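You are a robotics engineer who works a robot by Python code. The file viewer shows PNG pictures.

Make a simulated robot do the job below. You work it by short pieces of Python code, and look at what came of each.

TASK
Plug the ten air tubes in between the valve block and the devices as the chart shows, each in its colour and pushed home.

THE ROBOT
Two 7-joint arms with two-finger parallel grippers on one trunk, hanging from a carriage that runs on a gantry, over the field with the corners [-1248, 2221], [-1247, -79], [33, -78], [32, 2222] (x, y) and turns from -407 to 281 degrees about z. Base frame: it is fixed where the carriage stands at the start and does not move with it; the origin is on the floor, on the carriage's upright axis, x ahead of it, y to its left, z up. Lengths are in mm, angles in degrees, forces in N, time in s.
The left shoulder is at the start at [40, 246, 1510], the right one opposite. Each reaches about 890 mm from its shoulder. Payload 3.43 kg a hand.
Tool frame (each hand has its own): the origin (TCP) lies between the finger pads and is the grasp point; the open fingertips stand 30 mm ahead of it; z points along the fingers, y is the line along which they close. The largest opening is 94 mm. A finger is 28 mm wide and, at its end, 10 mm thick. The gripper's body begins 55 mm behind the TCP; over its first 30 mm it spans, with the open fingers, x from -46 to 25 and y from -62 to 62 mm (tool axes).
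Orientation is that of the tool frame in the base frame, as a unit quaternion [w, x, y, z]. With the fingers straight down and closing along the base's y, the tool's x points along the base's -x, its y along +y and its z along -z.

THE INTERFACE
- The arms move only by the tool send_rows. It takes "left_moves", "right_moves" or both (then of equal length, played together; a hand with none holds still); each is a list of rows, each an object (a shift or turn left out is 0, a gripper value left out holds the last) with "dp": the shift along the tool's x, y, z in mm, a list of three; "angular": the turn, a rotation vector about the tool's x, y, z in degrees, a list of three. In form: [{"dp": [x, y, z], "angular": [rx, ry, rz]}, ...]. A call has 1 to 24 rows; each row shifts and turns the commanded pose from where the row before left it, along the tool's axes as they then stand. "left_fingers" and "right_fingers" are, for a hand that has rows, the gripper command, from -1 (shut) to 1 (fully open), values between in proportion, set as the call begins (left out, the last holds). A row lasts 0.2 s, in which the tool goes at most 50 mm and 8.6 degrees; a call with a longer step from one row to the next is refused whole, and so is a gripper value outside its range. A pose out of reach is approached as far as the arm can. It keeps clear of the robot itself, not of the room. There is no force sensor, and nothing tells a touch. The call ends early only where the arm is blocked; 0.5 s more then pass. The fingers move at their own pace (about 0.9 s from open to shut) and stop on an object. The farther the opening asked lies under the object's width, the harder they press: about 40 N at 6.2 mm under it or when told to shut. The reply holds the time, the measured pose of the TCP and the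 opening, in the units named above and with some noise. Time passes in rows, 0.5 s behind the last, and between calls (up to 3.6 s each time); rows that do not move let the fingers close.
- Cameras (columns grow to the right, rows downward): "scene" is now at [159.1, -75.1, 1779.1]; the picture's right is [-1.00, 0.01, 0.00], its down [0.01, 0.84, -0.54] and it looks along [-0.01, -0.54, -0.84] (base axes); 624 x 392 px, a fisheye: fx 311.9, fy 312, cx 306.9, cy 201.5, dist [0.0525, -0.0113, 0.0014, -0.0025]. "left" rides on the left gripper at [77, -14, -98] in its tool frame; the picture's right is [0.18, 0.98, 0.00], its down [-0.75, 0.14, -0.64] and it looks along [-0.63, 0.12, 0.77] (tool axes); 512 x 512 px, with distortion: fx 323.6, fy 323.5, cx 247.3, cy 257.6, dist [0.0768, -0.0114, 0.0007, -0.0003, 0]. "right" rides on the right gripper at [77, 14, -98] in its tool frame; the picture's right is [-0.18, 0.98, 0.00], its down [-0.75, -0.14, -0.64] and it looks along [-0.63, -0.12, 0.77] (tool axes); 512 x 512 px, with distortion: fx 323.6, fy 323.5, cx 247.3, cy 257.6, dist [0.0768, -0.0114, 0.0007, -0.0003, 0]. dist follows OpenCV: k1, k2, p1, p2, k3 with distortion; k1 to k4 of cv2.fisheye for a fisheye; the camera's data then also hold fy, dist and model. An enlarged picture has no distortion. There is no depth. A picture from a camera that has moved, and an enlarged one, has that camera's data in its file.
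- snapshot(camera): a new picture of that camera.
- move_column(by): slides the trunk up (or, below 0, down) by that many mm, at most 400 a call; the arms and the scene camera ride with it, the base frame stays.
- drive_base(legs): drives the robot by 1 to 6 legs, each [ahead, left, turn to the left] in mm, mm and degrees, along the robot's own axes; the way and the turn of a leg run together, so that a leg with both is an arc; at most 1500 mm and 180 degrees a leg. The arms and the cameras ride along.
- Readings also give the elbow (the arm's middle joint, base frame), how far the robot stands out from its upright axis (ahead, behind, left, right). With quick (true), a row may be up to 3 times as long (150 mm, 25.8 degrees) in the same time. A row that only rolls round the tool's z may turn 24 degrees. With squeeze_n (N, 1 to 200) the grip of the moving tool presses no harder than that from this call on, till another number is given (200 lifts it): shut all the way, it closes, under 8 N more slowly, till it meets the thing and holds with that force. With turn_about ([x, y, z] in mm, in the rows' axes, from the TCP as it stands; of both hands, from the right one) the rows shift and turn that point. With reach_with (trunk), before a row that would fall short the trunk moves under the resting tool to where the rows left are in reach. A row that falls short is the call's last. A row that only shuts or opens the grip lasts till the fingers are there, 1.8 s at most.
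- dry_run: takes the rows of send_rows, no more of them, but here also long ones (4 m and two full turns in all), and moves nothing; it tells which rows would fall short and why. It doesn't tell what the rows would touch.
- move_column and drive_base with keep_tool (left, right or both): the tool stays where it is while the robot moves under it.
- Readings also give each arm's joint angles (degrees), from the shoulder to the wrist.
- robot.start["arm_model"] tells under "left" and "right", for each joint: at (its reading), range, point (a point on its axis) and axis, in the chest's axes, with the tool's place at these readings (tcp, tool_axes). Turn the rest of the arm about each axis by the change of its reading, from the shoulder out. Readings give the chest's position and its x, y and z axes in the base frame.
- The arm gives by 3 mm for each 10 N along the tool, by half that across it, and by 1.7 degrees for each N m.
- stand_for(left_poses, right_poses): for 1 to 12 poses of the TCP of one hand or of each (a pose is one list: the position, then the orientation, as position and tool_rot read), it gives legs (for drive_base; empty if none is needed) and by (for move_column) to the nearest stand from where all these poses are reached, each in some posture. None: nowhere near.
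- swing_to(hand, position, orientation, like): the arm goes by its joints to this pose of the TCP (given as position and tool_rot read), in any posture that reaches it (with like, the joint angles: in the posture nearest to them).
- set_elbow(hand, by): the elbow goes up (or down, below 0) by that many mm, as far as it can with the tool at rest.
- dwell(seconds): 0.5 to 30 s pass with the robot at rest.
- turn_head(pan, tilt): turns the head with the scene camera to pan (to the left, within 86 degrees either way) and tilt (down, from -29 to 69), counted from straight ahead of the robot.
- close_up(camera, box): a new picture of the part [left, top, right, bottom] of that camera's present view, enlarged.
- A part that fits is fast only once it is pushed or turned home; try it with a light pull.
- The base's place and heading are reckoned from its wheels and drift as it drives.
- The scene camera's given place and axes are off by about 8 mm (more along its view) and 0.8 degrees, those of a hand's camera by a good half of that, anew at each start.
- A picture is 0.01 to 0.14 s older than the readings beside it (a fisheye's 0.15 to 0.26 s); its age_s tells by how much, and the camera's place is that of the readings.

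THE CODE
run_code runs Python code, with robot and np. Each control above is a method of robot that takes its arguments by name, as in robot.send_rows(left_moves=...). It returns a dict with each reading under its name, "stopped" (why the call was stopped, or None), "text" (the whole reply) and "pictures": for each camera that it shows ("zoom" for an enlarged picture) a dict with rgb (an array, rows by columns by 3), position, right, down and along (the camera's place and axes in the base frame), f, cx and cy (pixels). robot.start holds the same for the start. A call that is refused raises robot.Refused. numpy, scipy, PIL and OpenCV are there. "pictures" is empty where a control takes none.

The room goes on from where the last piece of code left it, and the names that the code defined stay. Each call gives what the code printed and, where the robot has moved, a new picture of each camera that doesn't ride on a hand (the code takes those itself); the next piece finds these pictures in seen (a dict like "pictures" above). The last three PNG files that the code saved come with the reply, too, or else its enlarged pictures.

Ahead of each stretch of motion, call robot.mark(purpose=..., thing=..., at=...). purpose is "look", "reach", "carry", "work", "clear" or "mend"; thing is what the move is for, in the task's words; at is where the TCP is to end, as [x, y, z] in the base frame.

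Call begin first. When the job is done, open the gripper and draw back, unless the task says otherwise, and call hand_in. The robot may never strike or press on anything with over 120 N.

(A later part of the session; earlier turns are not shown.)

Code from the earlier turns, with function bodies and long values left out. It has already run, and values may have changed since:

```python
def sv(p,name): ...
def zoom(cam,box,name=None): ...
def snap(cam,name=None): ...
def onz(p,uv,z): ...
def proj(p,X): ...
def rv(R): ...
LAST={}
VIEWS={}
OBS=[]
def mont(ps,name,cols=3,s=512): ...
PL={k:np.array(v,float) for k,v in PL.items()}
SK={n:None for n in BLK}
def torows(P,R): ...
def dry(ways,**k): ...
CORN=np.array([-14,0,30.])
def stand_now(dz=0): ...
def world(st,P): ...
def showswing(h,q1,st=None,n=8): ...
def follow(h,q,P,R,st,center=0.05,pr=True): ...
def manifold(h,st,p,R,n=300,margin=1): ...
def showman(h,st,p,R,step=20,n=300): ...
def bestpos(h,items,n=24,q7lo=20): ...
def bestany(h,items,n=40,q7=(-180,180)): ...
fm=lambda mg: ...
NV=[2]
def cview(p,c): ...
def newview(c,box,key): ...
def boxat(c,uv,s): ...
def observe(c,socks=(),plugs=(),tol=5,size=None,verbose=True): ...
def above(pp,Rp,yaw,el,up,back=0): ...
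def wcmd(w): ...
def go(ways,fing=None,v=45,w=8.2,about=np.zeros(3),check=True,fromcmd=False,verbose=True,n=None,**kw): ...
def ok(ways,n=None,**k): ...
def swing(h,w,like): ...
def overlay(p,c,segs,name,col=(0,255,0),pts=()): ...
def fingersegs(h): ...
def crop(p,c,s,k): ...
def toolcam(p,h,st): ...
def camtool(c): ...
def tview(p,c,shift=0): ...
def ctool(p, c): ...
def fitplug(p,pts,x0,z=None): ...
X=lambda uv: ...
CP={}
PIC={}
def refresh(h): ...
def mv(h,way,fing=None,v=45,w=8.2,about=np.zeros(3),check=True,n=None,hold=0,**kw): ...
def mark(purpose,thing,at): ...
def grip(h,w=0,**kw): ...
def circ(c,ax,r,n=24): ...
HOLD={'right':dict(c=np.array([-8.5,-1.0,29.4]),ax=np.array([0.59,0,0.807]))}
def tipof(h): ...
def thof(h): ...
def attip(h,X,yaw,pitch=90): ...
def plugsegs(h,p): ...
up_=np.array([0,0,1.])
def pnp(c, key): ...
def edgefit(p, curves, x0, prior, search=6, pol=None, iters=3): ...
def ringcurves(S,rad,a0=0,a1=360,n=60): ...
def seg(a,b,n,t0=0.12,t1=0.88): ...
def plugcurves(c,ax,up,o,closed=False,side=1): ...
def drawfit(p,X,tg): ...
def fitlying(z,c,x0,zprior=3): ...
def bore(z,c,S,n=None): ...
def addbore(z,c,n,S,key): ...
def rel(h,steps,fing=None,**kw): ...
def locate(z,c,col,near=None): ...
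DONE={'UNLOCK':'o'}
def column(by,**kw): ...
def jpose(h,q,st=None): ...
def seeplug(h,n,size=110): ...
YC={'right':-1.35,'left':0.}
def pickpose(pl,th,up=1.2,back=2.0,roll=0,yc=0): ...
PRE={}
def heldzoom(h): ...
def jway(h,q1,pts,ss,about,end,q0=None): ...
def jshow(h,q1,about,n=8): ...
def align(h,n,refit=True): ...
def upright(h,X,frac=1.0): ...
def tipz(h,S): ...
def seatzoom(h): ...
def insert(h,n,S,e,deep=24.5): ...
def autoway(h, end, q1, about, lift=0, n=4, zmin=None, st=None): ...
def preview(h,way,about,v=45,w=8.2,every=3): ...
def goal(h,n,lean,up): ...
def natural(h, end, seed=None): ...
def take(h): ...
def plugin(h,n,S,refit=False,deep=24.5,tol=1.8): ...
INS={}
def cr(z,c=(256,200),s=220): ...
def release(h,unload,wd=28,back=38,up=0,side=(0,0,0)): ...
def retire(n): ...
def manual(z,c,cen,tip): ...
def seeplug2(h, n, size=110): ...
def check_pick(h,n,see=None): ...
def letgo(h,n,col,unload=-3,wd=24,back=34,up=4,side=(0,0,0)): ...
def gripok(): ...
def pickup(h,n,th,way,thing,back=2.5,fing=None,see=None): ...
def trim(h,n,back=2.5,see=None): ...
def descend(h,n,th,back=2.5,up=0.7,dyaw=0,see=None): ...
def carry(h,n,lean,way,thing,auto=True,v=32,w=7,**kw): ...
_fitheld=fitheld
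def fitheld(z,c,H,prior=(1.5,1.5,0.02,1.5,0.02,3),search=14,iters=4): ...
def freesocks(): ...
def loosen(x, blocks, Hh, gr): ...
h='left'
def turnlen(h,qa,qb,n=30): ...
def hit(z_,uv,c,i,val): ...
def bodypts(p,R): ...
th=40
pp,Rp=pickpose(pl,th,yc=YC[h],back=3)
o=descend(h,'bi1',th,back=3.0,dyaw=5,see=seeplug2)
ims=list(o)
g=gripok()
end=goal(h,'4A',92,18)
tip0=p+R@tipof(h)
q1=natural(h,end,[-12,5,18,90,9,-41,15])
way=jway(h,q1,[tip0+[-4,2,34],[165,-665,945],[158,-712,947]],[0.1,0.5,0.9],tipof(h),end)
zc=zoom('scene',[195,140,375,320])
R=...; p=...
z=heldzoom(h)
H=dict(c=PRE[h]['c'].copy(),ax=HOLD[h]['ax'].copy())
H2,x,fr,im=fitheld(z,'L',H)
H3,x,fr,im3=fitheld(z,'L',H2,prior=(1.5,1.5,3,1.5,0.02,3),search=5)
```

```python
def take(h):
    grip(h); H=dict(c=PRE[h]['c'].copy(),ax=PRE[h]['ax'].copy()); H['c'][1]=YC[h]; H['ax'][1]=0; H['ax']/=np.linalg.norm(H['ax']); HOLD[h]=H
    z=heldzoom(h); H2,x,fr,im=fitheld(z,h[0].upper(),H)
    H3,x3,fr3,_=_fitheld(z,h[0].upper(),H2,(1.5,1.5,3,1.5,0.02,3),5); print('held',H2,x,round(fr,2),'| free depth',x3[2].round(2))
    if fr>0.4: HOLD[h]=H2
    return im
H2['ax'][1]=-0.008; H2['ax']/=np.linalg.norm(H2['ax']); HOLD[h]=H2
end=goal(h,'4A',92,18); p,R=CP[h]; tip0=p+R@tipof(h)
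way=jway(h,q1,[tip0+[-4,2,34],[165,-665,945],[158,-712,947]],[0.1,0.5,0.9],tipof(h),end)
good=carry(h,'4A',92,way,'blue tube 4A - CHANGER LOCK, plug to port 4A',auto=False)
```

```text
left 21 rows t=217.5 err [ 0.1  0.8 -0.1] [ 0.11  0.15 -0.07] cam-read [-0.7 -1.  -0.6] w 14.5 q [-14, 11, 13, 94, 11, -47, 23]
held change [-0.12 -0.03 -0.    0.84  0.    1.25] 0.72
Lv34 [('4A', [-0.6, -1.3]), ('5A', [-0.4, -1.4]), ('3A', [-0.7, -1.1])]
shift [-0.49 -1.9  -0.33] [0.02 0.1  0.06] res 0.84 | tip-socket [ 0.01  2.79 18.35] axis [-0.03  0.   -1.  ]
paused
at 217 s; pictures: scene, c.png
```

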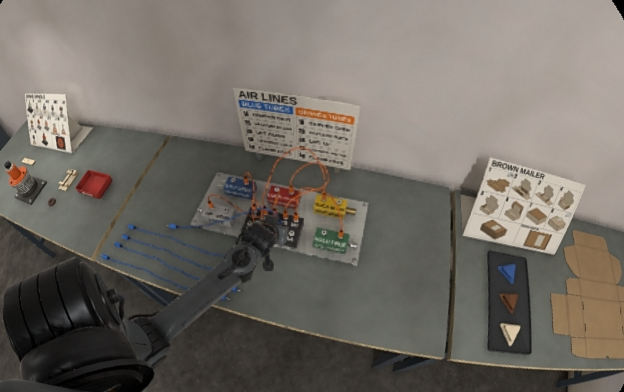

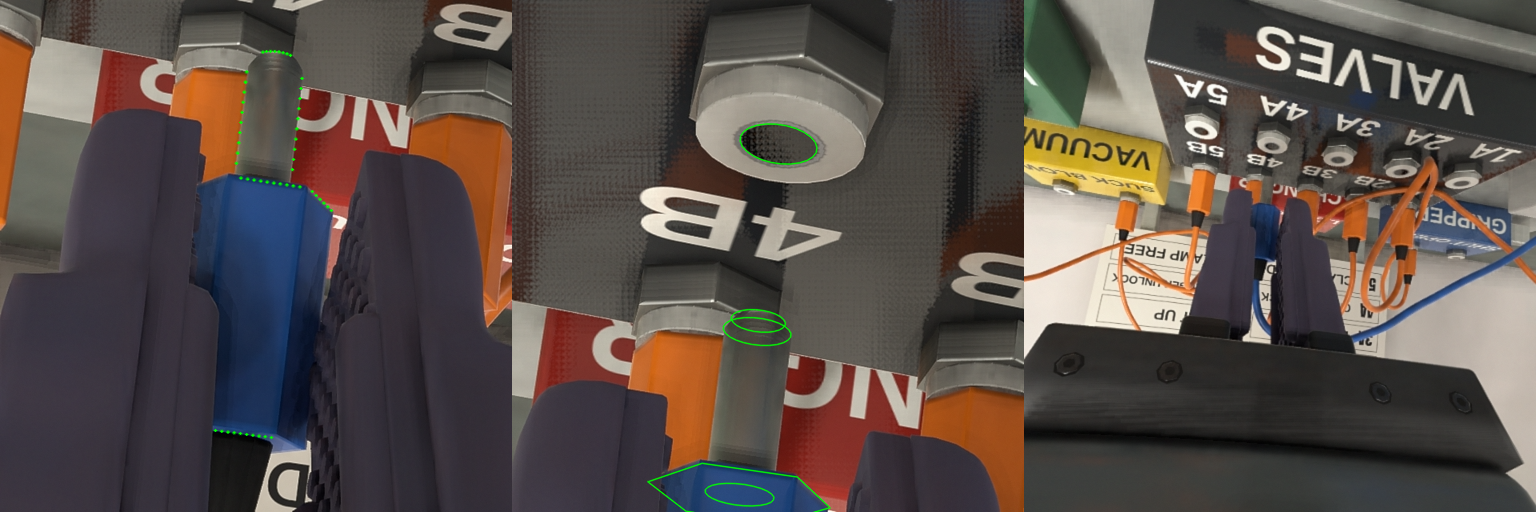

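```python
good=plugin(h,'4A',INS['S']); print(good)
```

```text
left 4 rows t=218.8 err [1.  0.  0.7] [-0.21  0.11  0.03] cam-read [ 0.1 -0.5  0.5] w 14.5 q [-13, 11, 12, 90, 13, -45, 22]
held change [-0.    0.07 -0.    0.16  0.    0.2 ] 0.7
Lv35 []
bore fit 1.0
shift [ 0.64 -0.37  1.  ] [0.14 1.09 0.49] res 0.01 | tip-socket [-0.27 -1.7   2.92] axis [-0.01 -0.   -1.  ]
t=220.1 asked [  0.3   1.7 -10.4] cam [ -0.3   0.2 -10.6] read [-0.3  1.3 -9.2] rot [-0.21  0.   -0.12] w 14.5 None
entered [-0.58 -1.7  -7.54]
t=221.3 asked [  0.   0. -17.] cam [ -1.5  -0.2 -10.9] read [  0.7   1.  -10.8] rot [-0.69  0.17  0.18] w 14.5 None
pushed [ -2.1   -2.46 -18.11]
t=222.2 asked [ 0.  0. 12.] cam [0.9 0.7 1.6] read [-0.1 -0.9  1.5] rot [ 1.05 -0.02 -0.15] w 14.5 None
pulled [ -1.26  -0.94 -17.02]
True
at 222 s; pictures: scene, a.png
```

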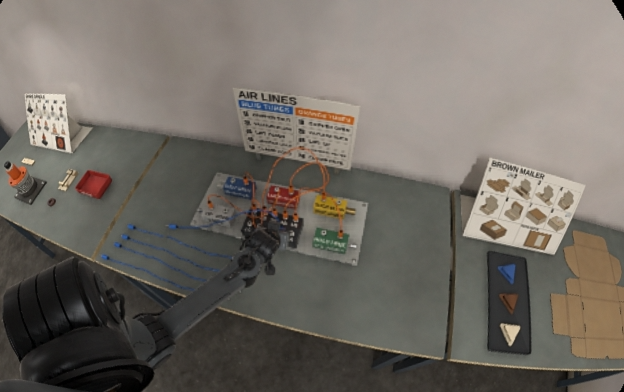

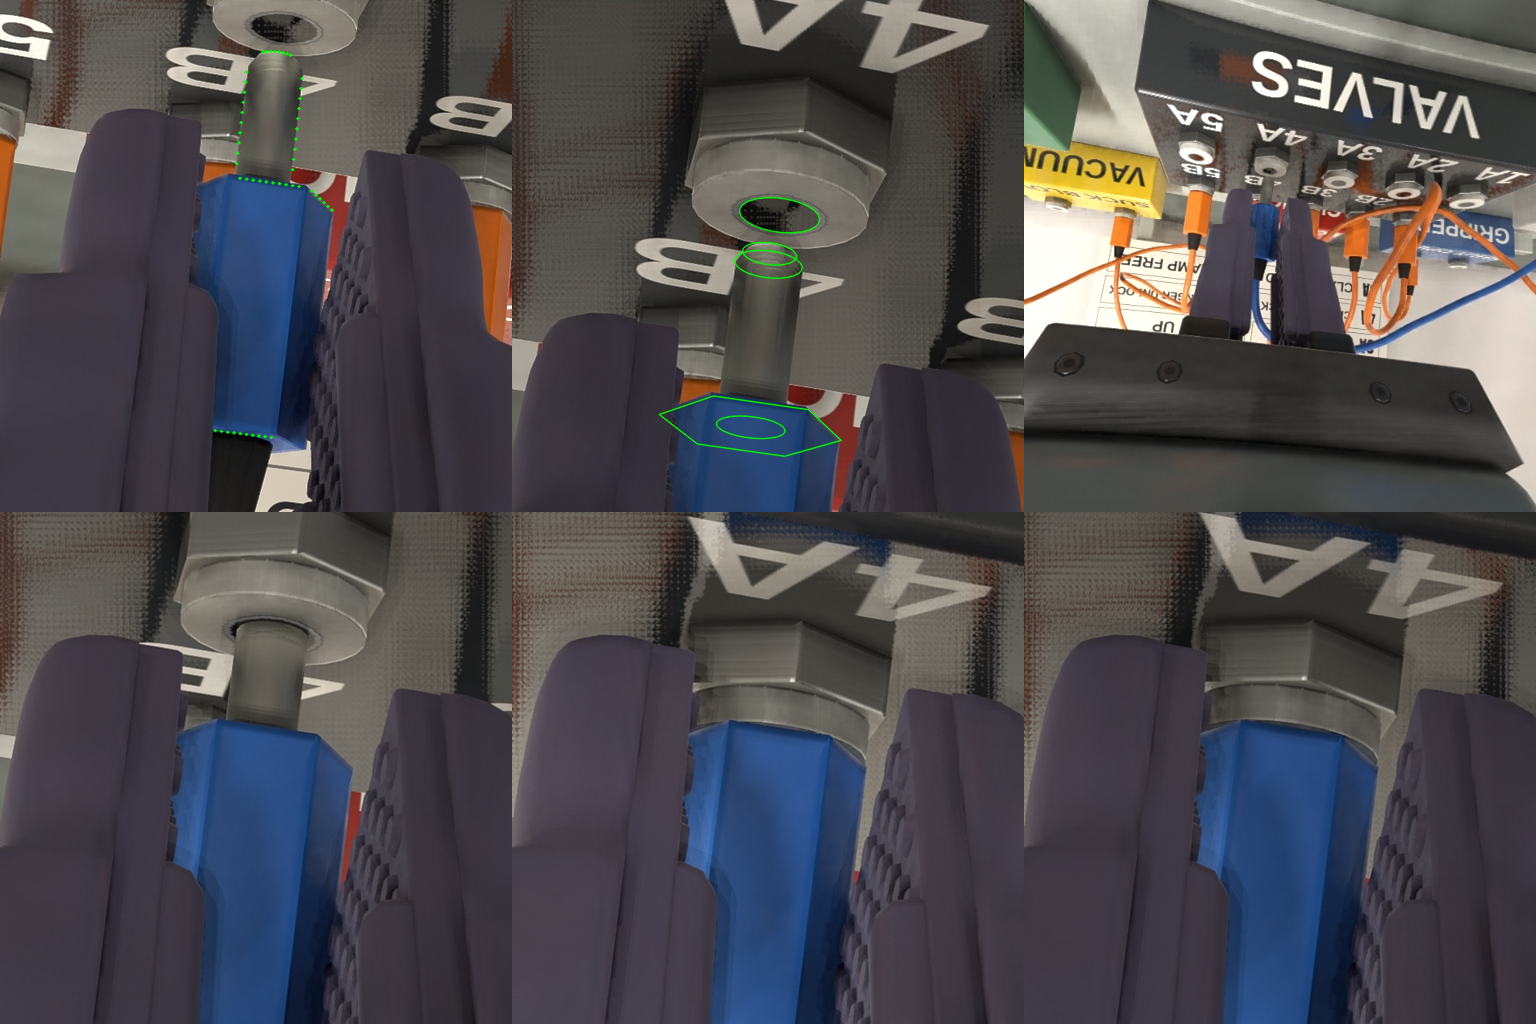

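```python
z=letgo(h,'4A','b',side=(0,10,0)); zc=zoom('scene',[95,130,315,350]); zd=zoom('scene',[150,200,200,250]); print(locate(zd,'S','b')); mont([z,PIC[h],zc,zd],'a.png',cols=2,s=600)
```

```text
released t 223.8 [-1.2 32.6 30.4] w 24.4 None
[(array([ 554.78, -678.25,    8.64]), np.float64(0.44), array([141.,  40.]))]
at 224 s; pictures: scene, a.png
```

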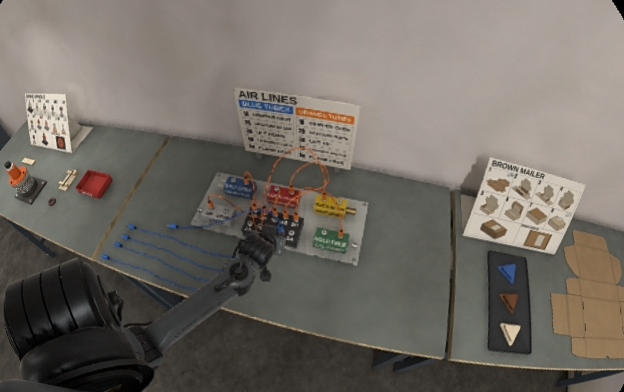

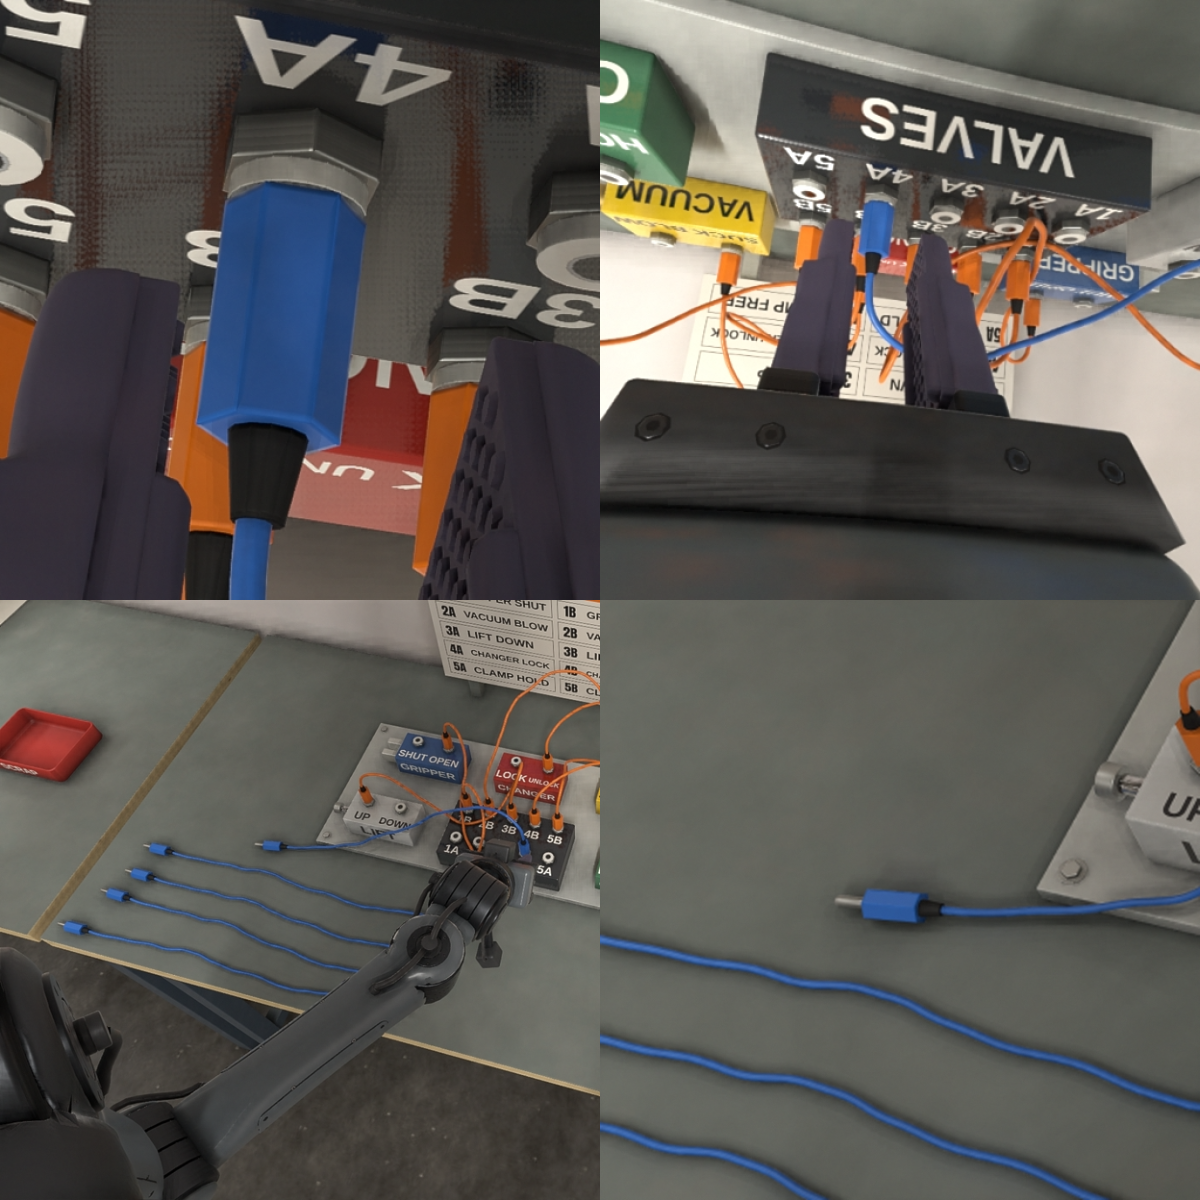

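```python
PL['bo1']=np.array([554.8,-678.3,8.6])
q=cview(zd,'S'); k=624/600
print('rod end',onz(q,np.array([507,178])*k,889).round(),'plate corner',onz(q,np.array([438,290])*k,868).round(),'lift corner',onz(q,np.array([525,215])*k,909).round())
for dy in (0,-6):
    pl=np.r_[PL['bo1'][:2],8.6+dy]; pp,Rp=pickpose(pl,37,yc=YC[h],back=3); print(dy,bodypts(pp,Rp).round().tolist())
for dz in (0,-40,-80):
    print('dz',dz,'pick'); showman(h,stand_now(dz),pp,Rp,step=40)
H0=HOLD[h]; HOLD[h]=dict(c=np.array([-7.5,1.45,29.1]),ax=np.array([np.sin(np.radians(37)),0,np.cos(np.radians(37))]))
for dz in (0,-40,-80,-130):
    leans=list(range(0,181,15)); mg,Q=bestany(h,[(stand_now(dz),*goal(h,'LOCK',l,-16)) for l in leans],n=30); print(dz,dict(zip(leans,mg.round().astype(int).tolist())))
```

```text
rod end [ 477. -759.  889.] plate corner [ 492. -703.  868.] lift corner [ 448. -731.  909.]
0 [[456.0, -629.0, 887.0], [475.0, -752.0, 887.0], [498.0, -623.0, 944.0], [517.0, -745.0, 944.0], [432.0, -633.0, 905.0], [451.0, -755.0, 905.0], [475.0, -626.0, 962.0], [493.0, -749.0, 962.0]]
-6 [[462.0, -619.0, 887.0], [467.0, -743.0, 887.0], [505.0, -617.0, 944.0], [510.0, -741.0, 944.0], [438.0, -620.0, 905.0], [444.0, -744.0, 905.0], [481.0, -618.0, 962.0], [486.0, -742.0, 962.0]]
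dz 0 pick
    [ 15.  37. -13.  14.   7. -57. -62.] m 12 elbow [ 296. -455. 1270.]
    [ 14.  38. -16.  16.   0. -58. -54.] m 14 elbow [ 304. -454. 1273.]
    [ 30.  33. 146.  11.   9.  44. 137.] m 1 elbow [ 289. -469. 1280.]
dz -40 pick
    [  30.   31.   78.   12.   55.    6. -159.] m 10 elbow [ 269. -492. 1254.]
    [   5.   32.    9.   34.   40.  -61. -102.] m 32 elbow [ 312. -412. 1208.]
    [ -4.  41.  -2.  44.   6. -72. -63.] m 42 elbow [ 367. -402. 1231.]
    [ -4.  42.  -3.  44.   1. -72. -57.] m 42 elbow [ 371. -405. 1236.]
    [ 24.  50. -61.  23. -51. -44.   8.] m 21 elbow [ 323. -491. 1277.]
    [  5.  50. -22.  37. -34. -65. -18.] m 35 elbow [ 369. -449. 1266.]
    [  37.   40. -133.   16.  -55.    7.   49.] m 14 elbow [ 268. -495. 1256.]
    [ 47.  24. 137.  44.   9.  29. 133.] m 10 elbow [ 203. -514. 1268.]
    [ 42.  22. 124.  41.  24.  27. 149.] m 23 elbow [ 205. -502. 1254.]
dz -80 pick
    [  11.   24.   34.   39.   62.  -43. -141.] m 22 elbow [ 271. -418. 1159.]
    [  24.   19.   65.   41.   61.  -15. -165.] m 7 elbow [ 224. -447. 1169.]
    [  -5.   35.    9.   50.   42.  -72. -104.] m 42 elbow [ 351. -383. 1172.]
    [ -8.  38.   7.  54.  31. -76. -91.] m 39 elbow [ 371. -379. 1182.]
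    [ -7.  51.  -4.  52. -38. -74. -21.] m 41 elbow [ 405. -422. 1234.]
    [ -6.  52.  -6.  51. -40. -73. -18.] m 42 elbow [ 404. -426. 1237.]
    [  48.   55. -123.   41.  -60.  -13.   47.] m 24 elbow [ 317. -534. 1291.]
    [ 51.  19. 126.  56.  18.  22. 139.] m 21 elbow [ 166. -522. 1240.]
    [ 48.  18. 119.  55.  26.  20. 147.] m 25 elbow [ 166. -511. 1226.]
0 {0: -1, 15: -1, 30: -1, 45: 19, 60: 38, 75: 46, 90: 48, 105: 46, 120: 40, 135: 24, 150: -1, 165: -1, 180: -1}
-40 {0: -1, 15: -1, 30: 8, 45: 40, 60: 50, 75: 57, 90: 58, 105: 56, 120: 51, 135: 42, 150: 21, 165: -1, 180: -1}
-80 {0: -1, 15: -1, 30: 36, 45: 51, 60: 60, 75: 65, 90: 60, 105: 62, 120: 58, 135: 50, 150: 39, 165: -1, 180: -1}
-130 {0: -1, 15: 30, 30: 48, 45: 60, 60: 65, 75: 62, 90: 52, 105: 56, 120: 49, 135: 40, 150: 38, 165: 32, 180: -1}
at 224 s; pictures: none, as the robot has not moved
```

```python
HOLD[h]=H0; th=38; dy=-8
pl=np.r_[PL['bo1'][:2],8.6+dy]; pp,Rp=pickpose(pl,th,yc=YC[h],back=3); pre=above(pp,Rp,pl[2],th+1,32+35); print(bodypts(pp,Rp).round().tolist())
q1=natural(h,pre,[-4,41,-2,50,6,-76,-63]); refresh(h); print(CP[h][0]+CP[h][1]@CORN)
way=jway(h,q1,[[180,-675,985],[320,-645,985],[490,-665,955]],[.1,.45,.86],CORN,pre)
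preview(h,way,CORN,every=2)
```

```text
[[464.0, -616.0, 889.0], [466.0, -740.0, 889.0], [508.0, -615.0, 945.0], [509.0, -739.0, 945.0], [441.0, -616.0, 907.0], [442.0, -740.0, 907.0], [485.0, -616.0, 963.0], [486.0, -740.0, 963.0]]
posture [-12.  41.   7.  56.   5. -76. -66.] margin 39.0
[ 155.06 -711.75  965.06]
   0 pt [ 155. -712.  965.] cam [ 135. -545. 1006.] wrist [ 148. -559. 1124.] q [-18.  10.  10.  97.  16. -47.  22.]
   2 pt [ 178. -676.  985.] cam [ 170. -511. 1037.] wrist [ 161. -535. 1153.] q [-24.  16.   7. 106.  19. -56.  15.]
   4 pt [ 220. -659.  985.] cam [ 224. -502. 1057.] wrist [ 189. -536. 1165.] q [-28.  20.   9. 108.  12. -64.   9.]
   6 pt [ 271. -649.  985.] cam [ 282. -503. 1078.] wrist [ 221. -543. 1172.] q [-32.  23.  14. 109.   4. -69.   3.]
   8 pt [ 323. -645.  985.] cam [ 336. -514. 1098.] wrist [ 253. -555. 1173.] q [-34.  27.  19. 107.  -4. -73.  -5.]
   10 pt [ 376. -648.  981.] cam [ 382. -542. 1117.] wrist [ 284. -584. 1170.] q [-31.  28.  24. 101. -14. -78. -14.]
   12 pt [ 430. -656.  970.] cam [ 424. -577. 1124.] wrist [ 314. -613. 1153.] q [-28.  33.  24.  91. -20. -80. -21.]
   14 pt [ 487. -665.  956.] cam [ 463. -614. 1120.] wrist [ 347. -640. 1124.] q [-25.  42.  17.  79. -24. -79. -26.]
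   16 pt [ 541. -675.  934.] cam [ 499. -655. 1101.] wrist [ 382. -672. 1087.] q [-14.  47.   5.  59. -25. -75. -33.]
   17 pt [ 552. -677.  929.] cam [ 506. -663. 1095.] wrist [ 390. -679. 1078.] q [-11.  48.   1.  54. -24. -74. -35.]
17 rows (True, 'every row is in reach')
at 224 s; pictures: scene
```

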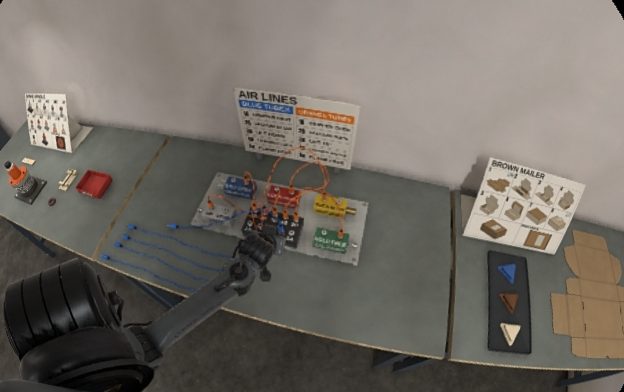

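```python
mark('reach','blue tube 4A - CHANGER LOCK, free plug',pp)
r=mv(h,way,about=CORN,fing=28)
if r and not r['stopped']:
    column(-35)
    pl_,cc,z,im=seeplug2(h,'bo1'); zc=zoom('scene',[95,130,315,350]); mont([PIC[h],im,zc],'a.png')
```

```text
left 17 rows t=227.6 err [1.2 2.1 0.1] [-0.25 -0.14 -0.11] cam-read [-0.4  0.1 -0.3] w 28.5 q [-12, 48, 2, 55, -22, -74, -37]
column t 228.7 [30.4, -73.9, 1496.6] None
bo1 at [ 554.1 -678.8] yaw 9.0 z edge 867.8 fit 0.81
at 229 s; pictures: scene, a.png
```

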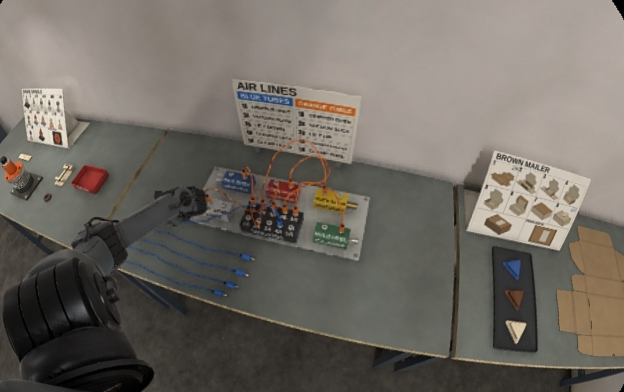

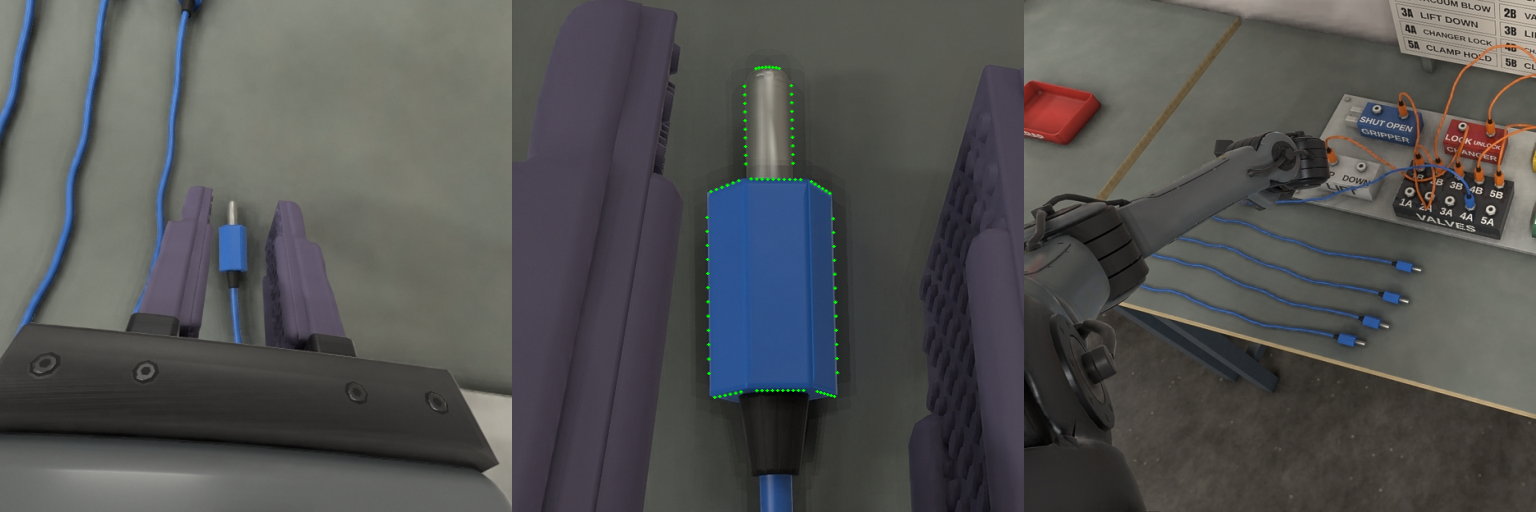

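```python
o=descend(h,'bo1',th,back=3.0,dyaw=-8,see=seeplug2)
ims=list(o); g=gripok(); print(INS['d'],g)
if g: ims.append(take(h))
zc=zoom('scene',[160,130,340,310]); mont(ims+[PIC[h]],'a.png',cols=4,s=420); sv(zc,'b.png')
```

```text
bo1 at [ 554.1 -678.8] yaw 9.0 z edge 867.9 fit 0.75
left 6 rows t=229.9 err [-0.9  0.8 -0.4] [0.12 0.04 0.07] cam-read [-2.   0.2  0.5] w 28.5 q [-3, 46, -8, 42, -16, -69, -40]
bo1 at [ 553.5 -678.7] yaw 9.0 z edge 866.7 fit 0.8
corner vs plug: along -3.3 side 1.3 below axis 6.0 yaw off -8.0
(np.float64(-3.3356708023186274), np.float64(1.3073144035423563), np.float64(5.989451904515363)) True
grip t 230.7 w 14.6 moved [ 0.1 -0.   0.1] None
held {'c': array([-6.23,  1.76, 30.21]), 'ax': array([0.62, 0.01, 0.79])} [ 1.46  0.31  0.   -0.51  0.   -1.87] 0.87 | free depth 0.03
at 231 s; pictures: scene, a.png, b.png
```

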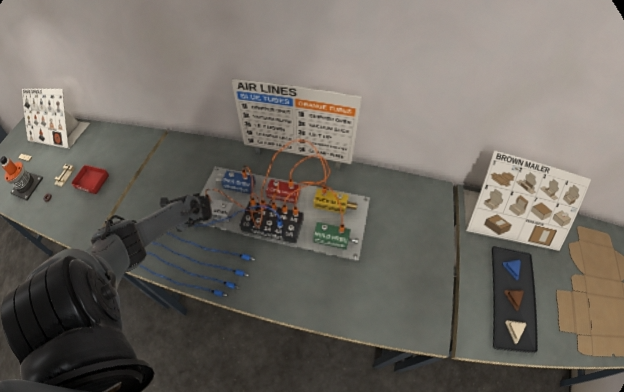

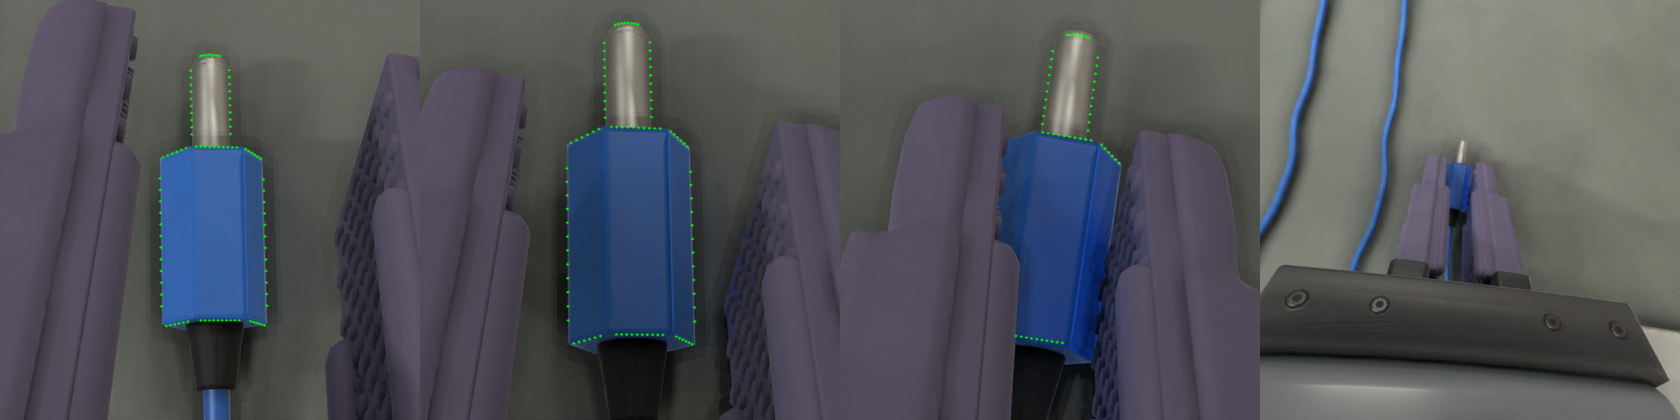

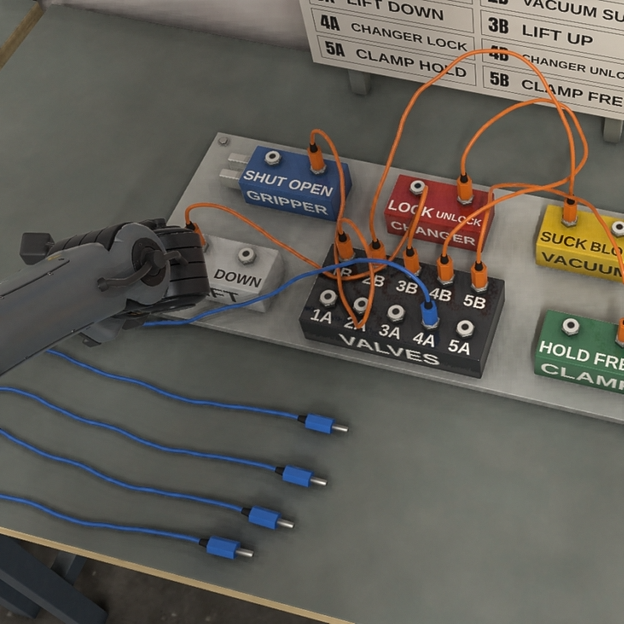

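```python
for key in ('Lv32','Lv33','Lv34'):
    d,s_,res=pnp('L',key)
    for v,n,uv in OBS:
        if VIEWS[v].get('key')!=key: continue
        q=cview(VIEWS[v],'L'); S=onz(q,uv,SK[n][2]+d[2]); out=[]
        for r0 in (3.54,7.5):
            x,tg,fr=edgefit(q,lambda y:ringcurves(S+[y[0],y[1],0],r0+y[2]),np.zeros(3),np.array([1,1,1.]),search=8,iters=4); out.append((x[:2].round(2).tolist(),round(r0+x[2],3),round(fr,2)))
        print(key,n,out)
```

```text
Lv32 3B [([-0.0, -0.05], np.float64(3.558), 0.98), ([-0.12, 0.98], np.float64(7.768), 0.65)]
Lv32 3A [([0.02, -0.13], np.float64(3.523), 0.75), ([-0.07, 0.34], np.float64(7.76), 0.83)]
Lv32 2A [([-0.02, -0.13], np.float64(3.53), 0.77), ([-0.27, 0.32], np.float64(7.761), 0.73)]
Lv32 4A [([0.01, -0.12], np.float64(3.521), 0.77), ([0.09, 0.33], np.float64(7.757), 0.9)]
Lv32 1A [([0.01, -0.11], np.float64(3.533), 0.77), ([-0.36, 0.31], np.float64(7.737), 0.75)]
Lv33 3A [([-0.01, -0.12], np.float64(3.499), 0.75), ([-0.1, 0.45], np.float64(7.736), 0.82)]
Lv33 2A [([-0.07, -0.15], np.float64(3.526), 0.78), ([-0.33, 0.39], np.float64(7.72), 0.85)]
Lv33 4A [([0.02, -0.14], np.float64(3.517), 0.82), ([0.11, 0.43], np.float64(7.74), 0.88)]
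Lv33 5A [([0.02, -0.13], np.float64(3.531), 0.85), ([0.32, 0.45], np.float64(7.754), 0.88)]
Lv33 3B [([0.01, -0.01], np.float64(3.562), 1.0), ([-0.14, 1.25], np.float64(7.814), 0.65)]
Lv34 4A [([0.12, 0.02], np.float64(3.523), 0.98), ([0.01, 0.87], np.float64(7.82), 0.92)]
Lv34 5A [([-0.01, -0.08], np.float64(3.531), 1.0), ([0.06, 0.71], np.float64(7.787), 0.85)]
Lv34 3A [([0.03, -0.1], np.float64(3.54), 0.98), ([-0.19, 0.66], np.float64(7.783), 0.82)]
at 231 s; pictures: none, as the robot has not moved
```

```python
def sizefit(z,c,S):
    q=cview(z,c); o=q['position']; num=0; den=1/1.1**2; D=np.linalg.norm(S-o); out=[]
    for r0,sg in ((3.548,0.02),(7.80,0.03)):
        u=(o-S)*[1,1,0]; u/=np.linalg.norm(u); off=0 if r0<5 else 0.9
        x,tg,fr=edgefit(q,lambda y:ringcurves(S+off*u+[y[0],y[1],0],r0+y[2]),np.zeros(3),np.array([1,1,1.]),search=6,iters=4)
        dd=-D*x[2]/r0; s=D*sg/r0; out.append((round(dd,2),round(fr,2)))
        if fr>0.6 and abs(dd)<4: num+=dd/s**2; den+=1/s**2
    dd=num/den; print('size cue',out,'->',round(dd,2)); return S+dd*(S-o)/D
def align(h,n,refit=True):
    c=h[0].upper(); refresh(h); z=heldzoom(h); H2,x,fr,im=fitheld(z,c,HOLD[h],search=8); print('held change',x.round(2),round(fr,2))
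    if refit and fr>0.4: HOLD[h]=H2
    others=sorted([k for k in SK if k not in DONE and k!=n and np.linalg.norm(SK[k]-SK[n])<175],key=lambda k:np.linalg.norm(SK[k]-SK[n]))[:5]
    f,vs=observe(c,[n]+others,(),size=85,tol=5); key=f'{c}v{NV[0]}'; got=[m for v,m,uv in OBS if VIEWS[v].get('key')==key]
    p,R=CP[h]; q=cview(PIC[h],c); tip=p+R@tipof(h)
    uv=(proj(q,SK[n])[0]+proj(q,tip+[0,0,5])[0])/2; z2=zoom(h,boxat(c,uv,90))
    if n not in got:
        d=pnp(c,key)[0] if got else np.zeros(3); S2,fr=max((bore(z2,c,SK[n]+d+[0,0,dz]) for dz in (0,-1,1,-2,2)),key=lambda t:round(t[1],1)); print('bore fit',round(fr,2))
        if fr>0.5: addbore(z2,c,n,S2,key); got.append(n)
    d,s_,res=pnp(c,key) if got else (np.zeros(3),None,np.zeros(1)); S=SK[n]+d
    if n in got:
        v,m,uv=[o for o in OBS if o[1]==n and VIEWS[o[0]].get('key')==key][0]; S=onz(cview(VIEWS[v],c),uv,S[2])
        S3=sizefit(z2,c,S)
        if len(got)<2: S=S3
    e=tip-S; INS['seen']=n in got; print('shift',d,s_,'res',np.abs(res).max().round(2),'| tip-socket',e,'axis',R@HOLD[h]['ax'])
    return S,e,[im,overlay(z2,c,plugsegs(h,z2)+[circ(S,up_,3.54)],None),PIC[h]['rgb']]
lean=52; end=goal(h,'LOCK',lean,18); refresh(h); p,R=CP[h]; tip0=p+R@tipof(h); print(tip0,thof(h))
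showman(h,stand_now(),*end,step=25)
q1=natural(h,end); print(turnlen(h,np.array(LAST[h+'_joint angles']),q1))
way=jway(h,q1,[tip0+[-8,0,42],[480,-692,990],[365,-750,1035],[272,-835,1015],[230,-885,962]],[0.06,0.35,0.72,0.95,1.0],tipof(h),end)
preview(h,way,tipof(h),v=36,w=7,every=2)
```

```text
[ 584.25 -678.07  866.61] 38.028945615542696
    [  66.   25.  124.   45.   48.  -36. -164.] m 8 elbow [ 171. -566. 1361.]
    [  57.   17.  104.   49.   40.  -53. -139.] m 33 elbow [ 141. -540. 1320.]
    [  56.   15.  101.   50.   38.  -56. -134.] m 38 elbow [ 137. -534. 1311.]
    [  48.   11.   90.   54.   22.  -63. -111.] m 34 elbow [ 131. -507. 1278.]
    [ 35.  12.  78.  55. -13. -65. -66.] m 35 elbow [ 162. -468. 1234.]
    [ 27.  17.  67.  51. -33. -59. -38.] m 40 elbow [ 208. -457. 1222.]
    [ 23.  22.  59.  48. -41. -52. -24.] m 43 elbow [ 237. -456. 1223.]
    [ 26.  19.  64.  50. -37. -56. -32.] m 42 elbow [ 221. -456. 1222.]
    [ 20.  27.  49.  46. -46. -45. -12.] m 38 elbow [ 265. -457. 1229.]
    [ 14.  47.   4.  47. -45. -12.  30.] m 39 elbow [ 346. -474. 1279.]
    [ 19.  60. -34.  52. -30.   4.  58.] m 50 elbow [ 375. -497. 1330.]
    [ 45.  67. -89.  55.  -8.  12.  87.] m 53 elbow [ 370. -529. 1384.]
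    [ 29.  65. -59.  54. -20.   9.  73.] m 52 elbow [ 377. -512. 1358.]
    [ 47.  67. -93.  55.  -7.  12.  89.] m 53 elbow [ 368. -531. 1387.]
    [  70.   62. -139.   55.   13.   11.  113.] m 8 elbow [ 335. -558. 1415.]
posture [ 19.  28.  46.  46. -47. -42.  -8.] margin 37.0
(101, 101)
   0 pt [ 584. -678.  867.] cam [ 502. -664. 1026.] wrist [ 386. -680. 1007.] q [ -2.  46.  -9.  42. -16. -69. -40.]
   2 pt [ 573. -678.  916.] cam [ 508. -657. 1083.] wrist [ 391. -679. 1078.] q [-16.  46.  14.  62. -29. -76. -34.]
   4 pt [ 530. -683.  961.] cam [ 496. -647. 1134.] wrist [ 383. -678. 1154.] q [-18.  36.  37.  77. -41. -83. -33.]
   6 pt [ 479. -692.  990.] cam [ 474. -638. 1162.] wrist [ 371. -675. 1208.] q [ -9.  24.  52.  87. -48. -91. -36.]
   8 pt [ 438. -707. 1013.] cam [ 461. -636. 1178.] wrist [ 372. -676. 1246.] q [  4.  16.  64.  92. -49. -96. -43.]
   10 pt [ 397. -729. 1031.] cam [ 444. -640. 1180.] wrist [ 374. -679. 1268.] q [ 15.  11.  73.  94. -46. -98. -49.]
   12 pt [ 351. -760. 1034.] cam [ 417. -652. 1163.] wrist [ 369. -688. 1266.] q [ 24.   7.  78.  93. -42. -97. -51.]
   14 pt [ 294. -812. 1023.] cam [ 374. -688. 1128.] wrist [ 351. -718. 1241.] q [ 30.   7.  80.  85. -37. -89. -49.]
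   16 pt [ 250. -861.  995.] cam [ 334. -728. 1082.] wrist [ 328. -753. 1198.] q [ 31.   9.  77.  72. -33. -77. -47.]
   18 pt [ 224. -892.  948.] cam [ 310. -756. 1030.] wrist [ 309. -780. 1146.] q [ 30.  14.  73.  56. -28. -64. -47.]
   19 pt [ 221. -896.  937.] cam [ 307. -760. 1019.] wrist [ 306. -784. 1135.] q [ 30.  15.  71.  53. -27. -62. -48.]
19 rows (True, 'every row is in reach')
at 231 s; pictures: scene
```

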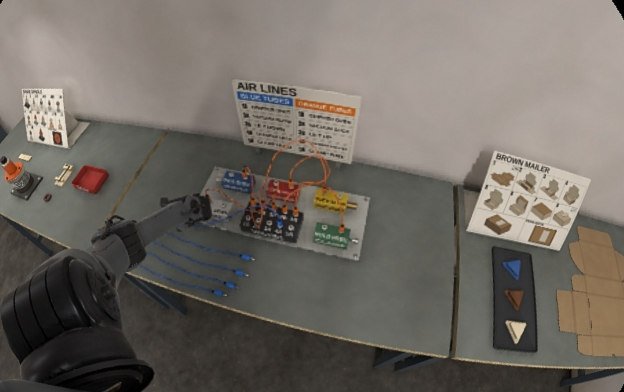

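```python
good=carry(h,'LOCK',lean,way,'blue tube 4A - CHANGER LOCK, plug to port LOCK',auto=False,v=36); zc=zoom('scene',[185,120,365,300],'b.png')
```

```text
left 19 rows t=235.0 err [-0.1 -0.2  0.5] [ 0.01 -0.17  0.13] cam-read [-1.3 -1.3  0.3] w 14.6 q [29, 15, 71, 53, -28, -62, -46]
held change [-0.19  0.    0.    0.06 -0.   -2.27] 0.72
Lv36 [('LOCK', [-1.9, -3.0])]
size cue [(np.float64(3.05), 1.0), (np.float64(2.84), 0.92)] -> 2.3
shift [-0.47 -0.8   1.54] [0.56 0.87 0.62] res 0.02 | tip-socket [ 1.63  2.34 18.23] axis [ 0.01 -0.   -1.  ]
paused
at 235 s; pictures: scene, c.png, b.png
```

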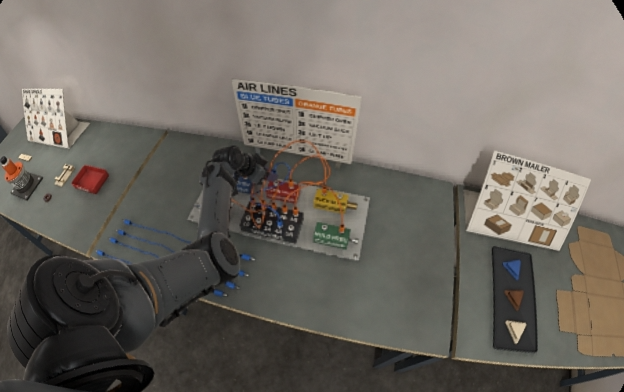

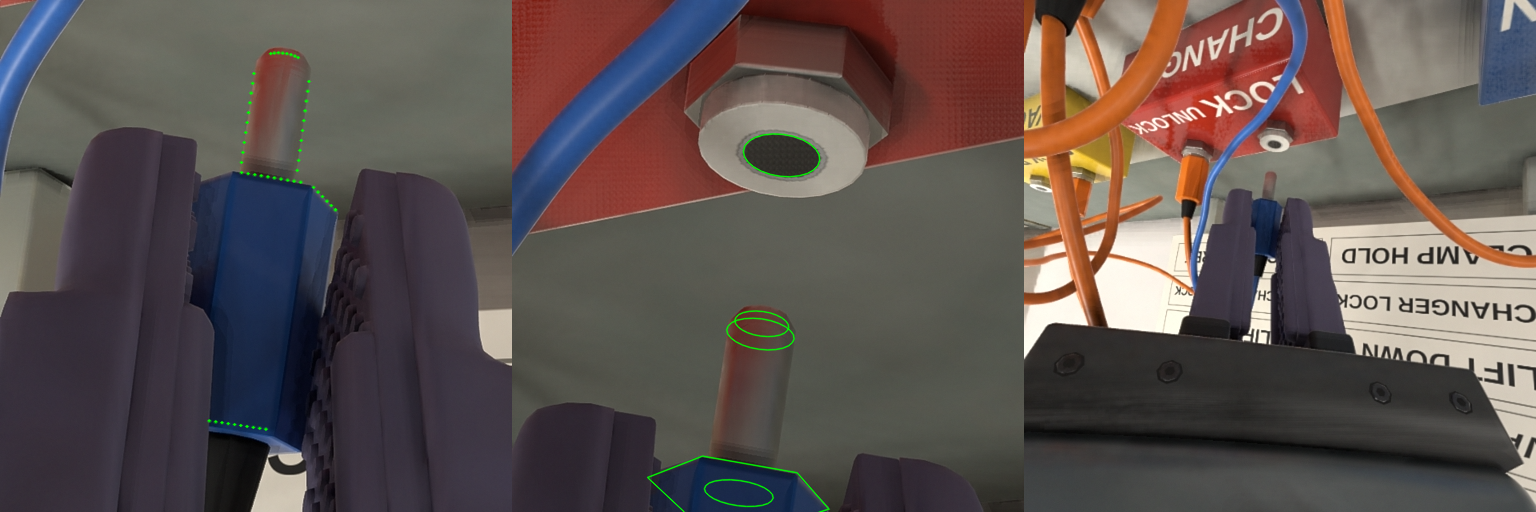

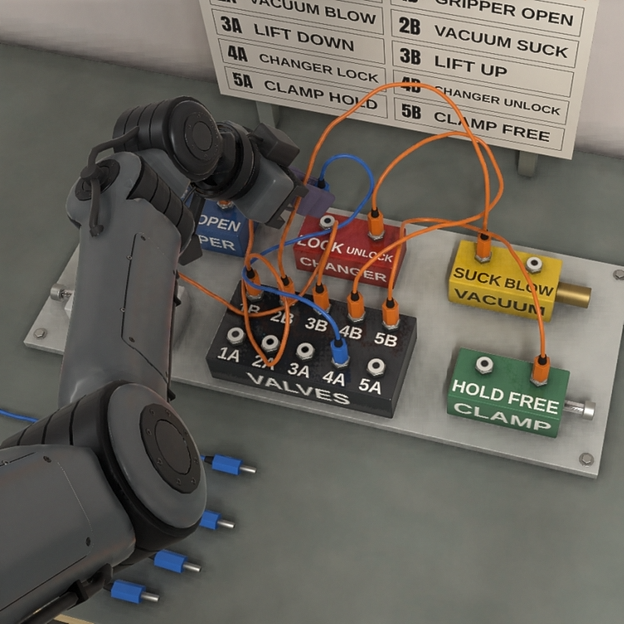

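```python
S=INS['S']
r=mv(h,[upright(h,S+[0,0,3.5],0.7)],v=7,w=3,about=tipof(h))
S,e,ims=align(h,'LOCK',refit=False); INS['S']=S; INS['e']=e; mont(ims,'a.png')
```

```text
left 4 rows t=236.2 err [ 0.3 -0.9  0.2] [-0.27  0.07 -0.08] cam-read [-2.   0.   0.6] w 14.6 q [29, 17, 71, 48, -27, -58, -48]
held change [-0.06 -0.13  0.   -0.33 -0.   -2.36] 0.74
Lv37 [('LOCK', [-1.5, -2.2])]
size cue [(np.float64(2.46), 1.0), (np.float64(3.67), 0.78)] -> 2.66
shift [-0.37 -0.42  1.07] [0.58 0.89 0.55] res 0.01 | tip-socket [ 0.37 -1.14  4.33] axis [ 0.   -0.01 -1.  ]
at 236 s; pictures: scene, a.png
```

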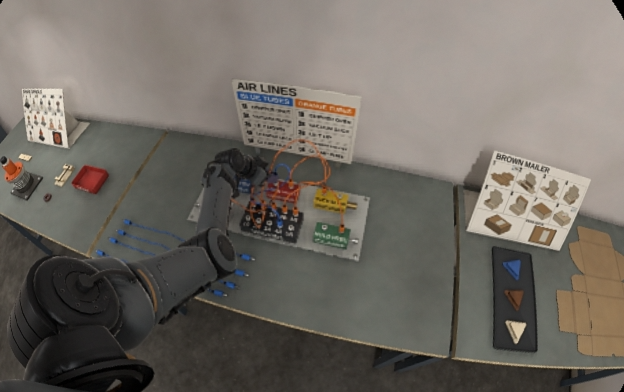

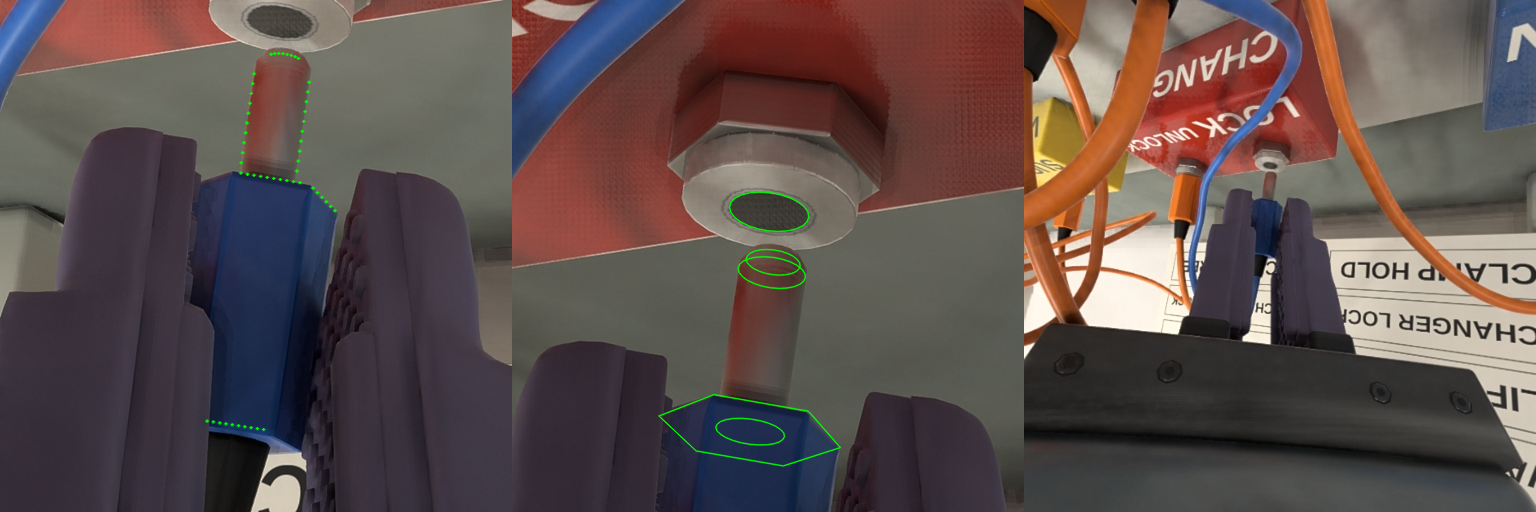

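```python
qs_=cview(snap('scene'),'S'); uv=proj(qs_,SK['LOCK']+[0,0,8])[0]; zs_=zoom('scene',boxat('S',uv,22))
p,R=CP[h]
ov=overlay(zs_,'S',plugsegs(h,zs_)+[circ(S,up_,3.54),circ(S,up_,7.8)],None)
zh=heldzoom(h)
for pr in ((1.5,1.5,3,1.5,0.02,3),(1.5,1.5,3,1.5,3,3)):
    for d0 in (0,-1.5,-3):
        q=tview(zh,'L'); H=HOLD[h]; vd=H['c']+20*H['ax']-q['position']; vd/=np.linalg.norm(vd)
        H3,x,fr,im3=_fitheld(zh,'L',dict(c=H['c']+d0*vd,ax=H['ax']),pr,7,4); print(d0,x.round(2),round(fr,2),'tip',(H3['c']+29*H3['ax']).round(2))
print(tipof(h))
mont([zs_,ov,im3],'a.png',s=600)
```

```text
0 [ 0.32 -0.7  -4.45 -1.65 -0.   -4.36] 0.63 tip [13.85  1.76 49.22]
-1.5 [ 0.32 -0.69 -2.94 -1.59 -0.   -4.07] 0.59 tip [13.84  1.74 49.24]
-3 [ 0.16 -0.41 -3.13 -0.69  0.   -2.5 ] 0.7 tip [14.54  1.43 47.65]
0 [ 0.02 -0.39 -0.62 -0.77  2.67 -1.33] 0.87 tip [12.86  1.92 51.5 ]
-1.5 [-0.02 -0.39  6.24 -0.59  4.74  0.17] 0.96 tip [11.06  2.29 55.48]
-3 [ 0.07 -0.36 -1.57 -0.6   1.12 -1.52] 0.76 tip [14.18  1.55 48.6 ]
[11.51  1.99 52.9 ]
at 236 s; pictures: a.png
```

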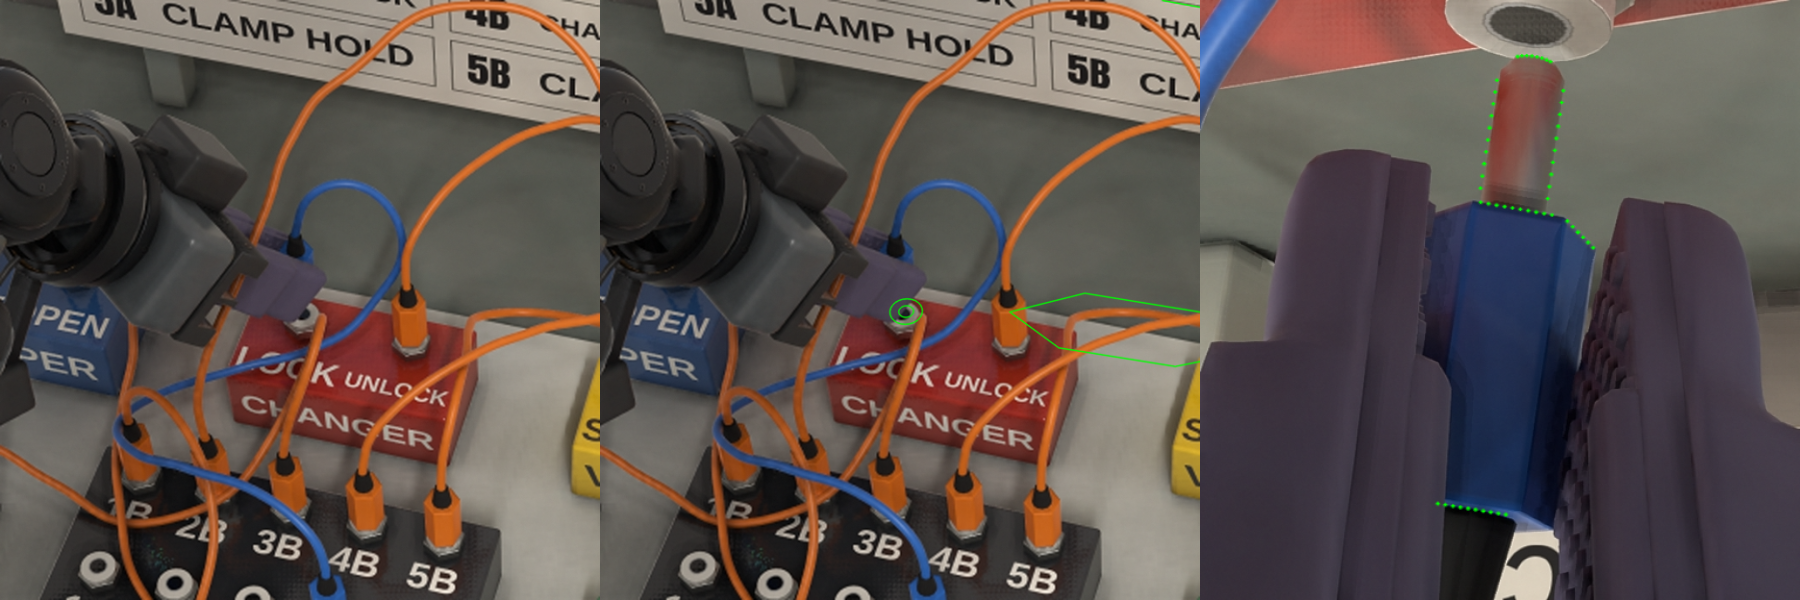

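```python
zs_=zoom('scene',[uv[0]-14,uv[1]-18,uv[0]+14,uv[1]+10]); q=cview(zs_,'S'); print(zs_['rgb'].shape,zs_['f'])
p,R=CP[h]; c_=p+R@HOLD[h]['c']; a_=R@HOLD[h]['ax']
segs=[circ(S,up_,3.54),circ(S,up_,7.8),circ(c_-13*a_,up_,4.2),circ(c_-23*a_,up_,2.8),circ(SK['UNLOCK']+[0,0,26],up_,4.2),circ(SK['UNLOCK']+[0,0,36],up_,2.8)]
ov=overlay(zs_,'S',segs,None); mont([zs_,ov],'a.png',cols=2,s=800); print(proj(q,np.array([S,S+[1,0,0],S+[0,1,0],S+[0,0,1]]))*800/624)
```

```text
(624, 624, 3) 2327.8
[[408.99 448.85]
 [406.34 448.31]
 [408.15 450.96]
 [408.77 447.12]]
at 236 s; pictures: a.png
```

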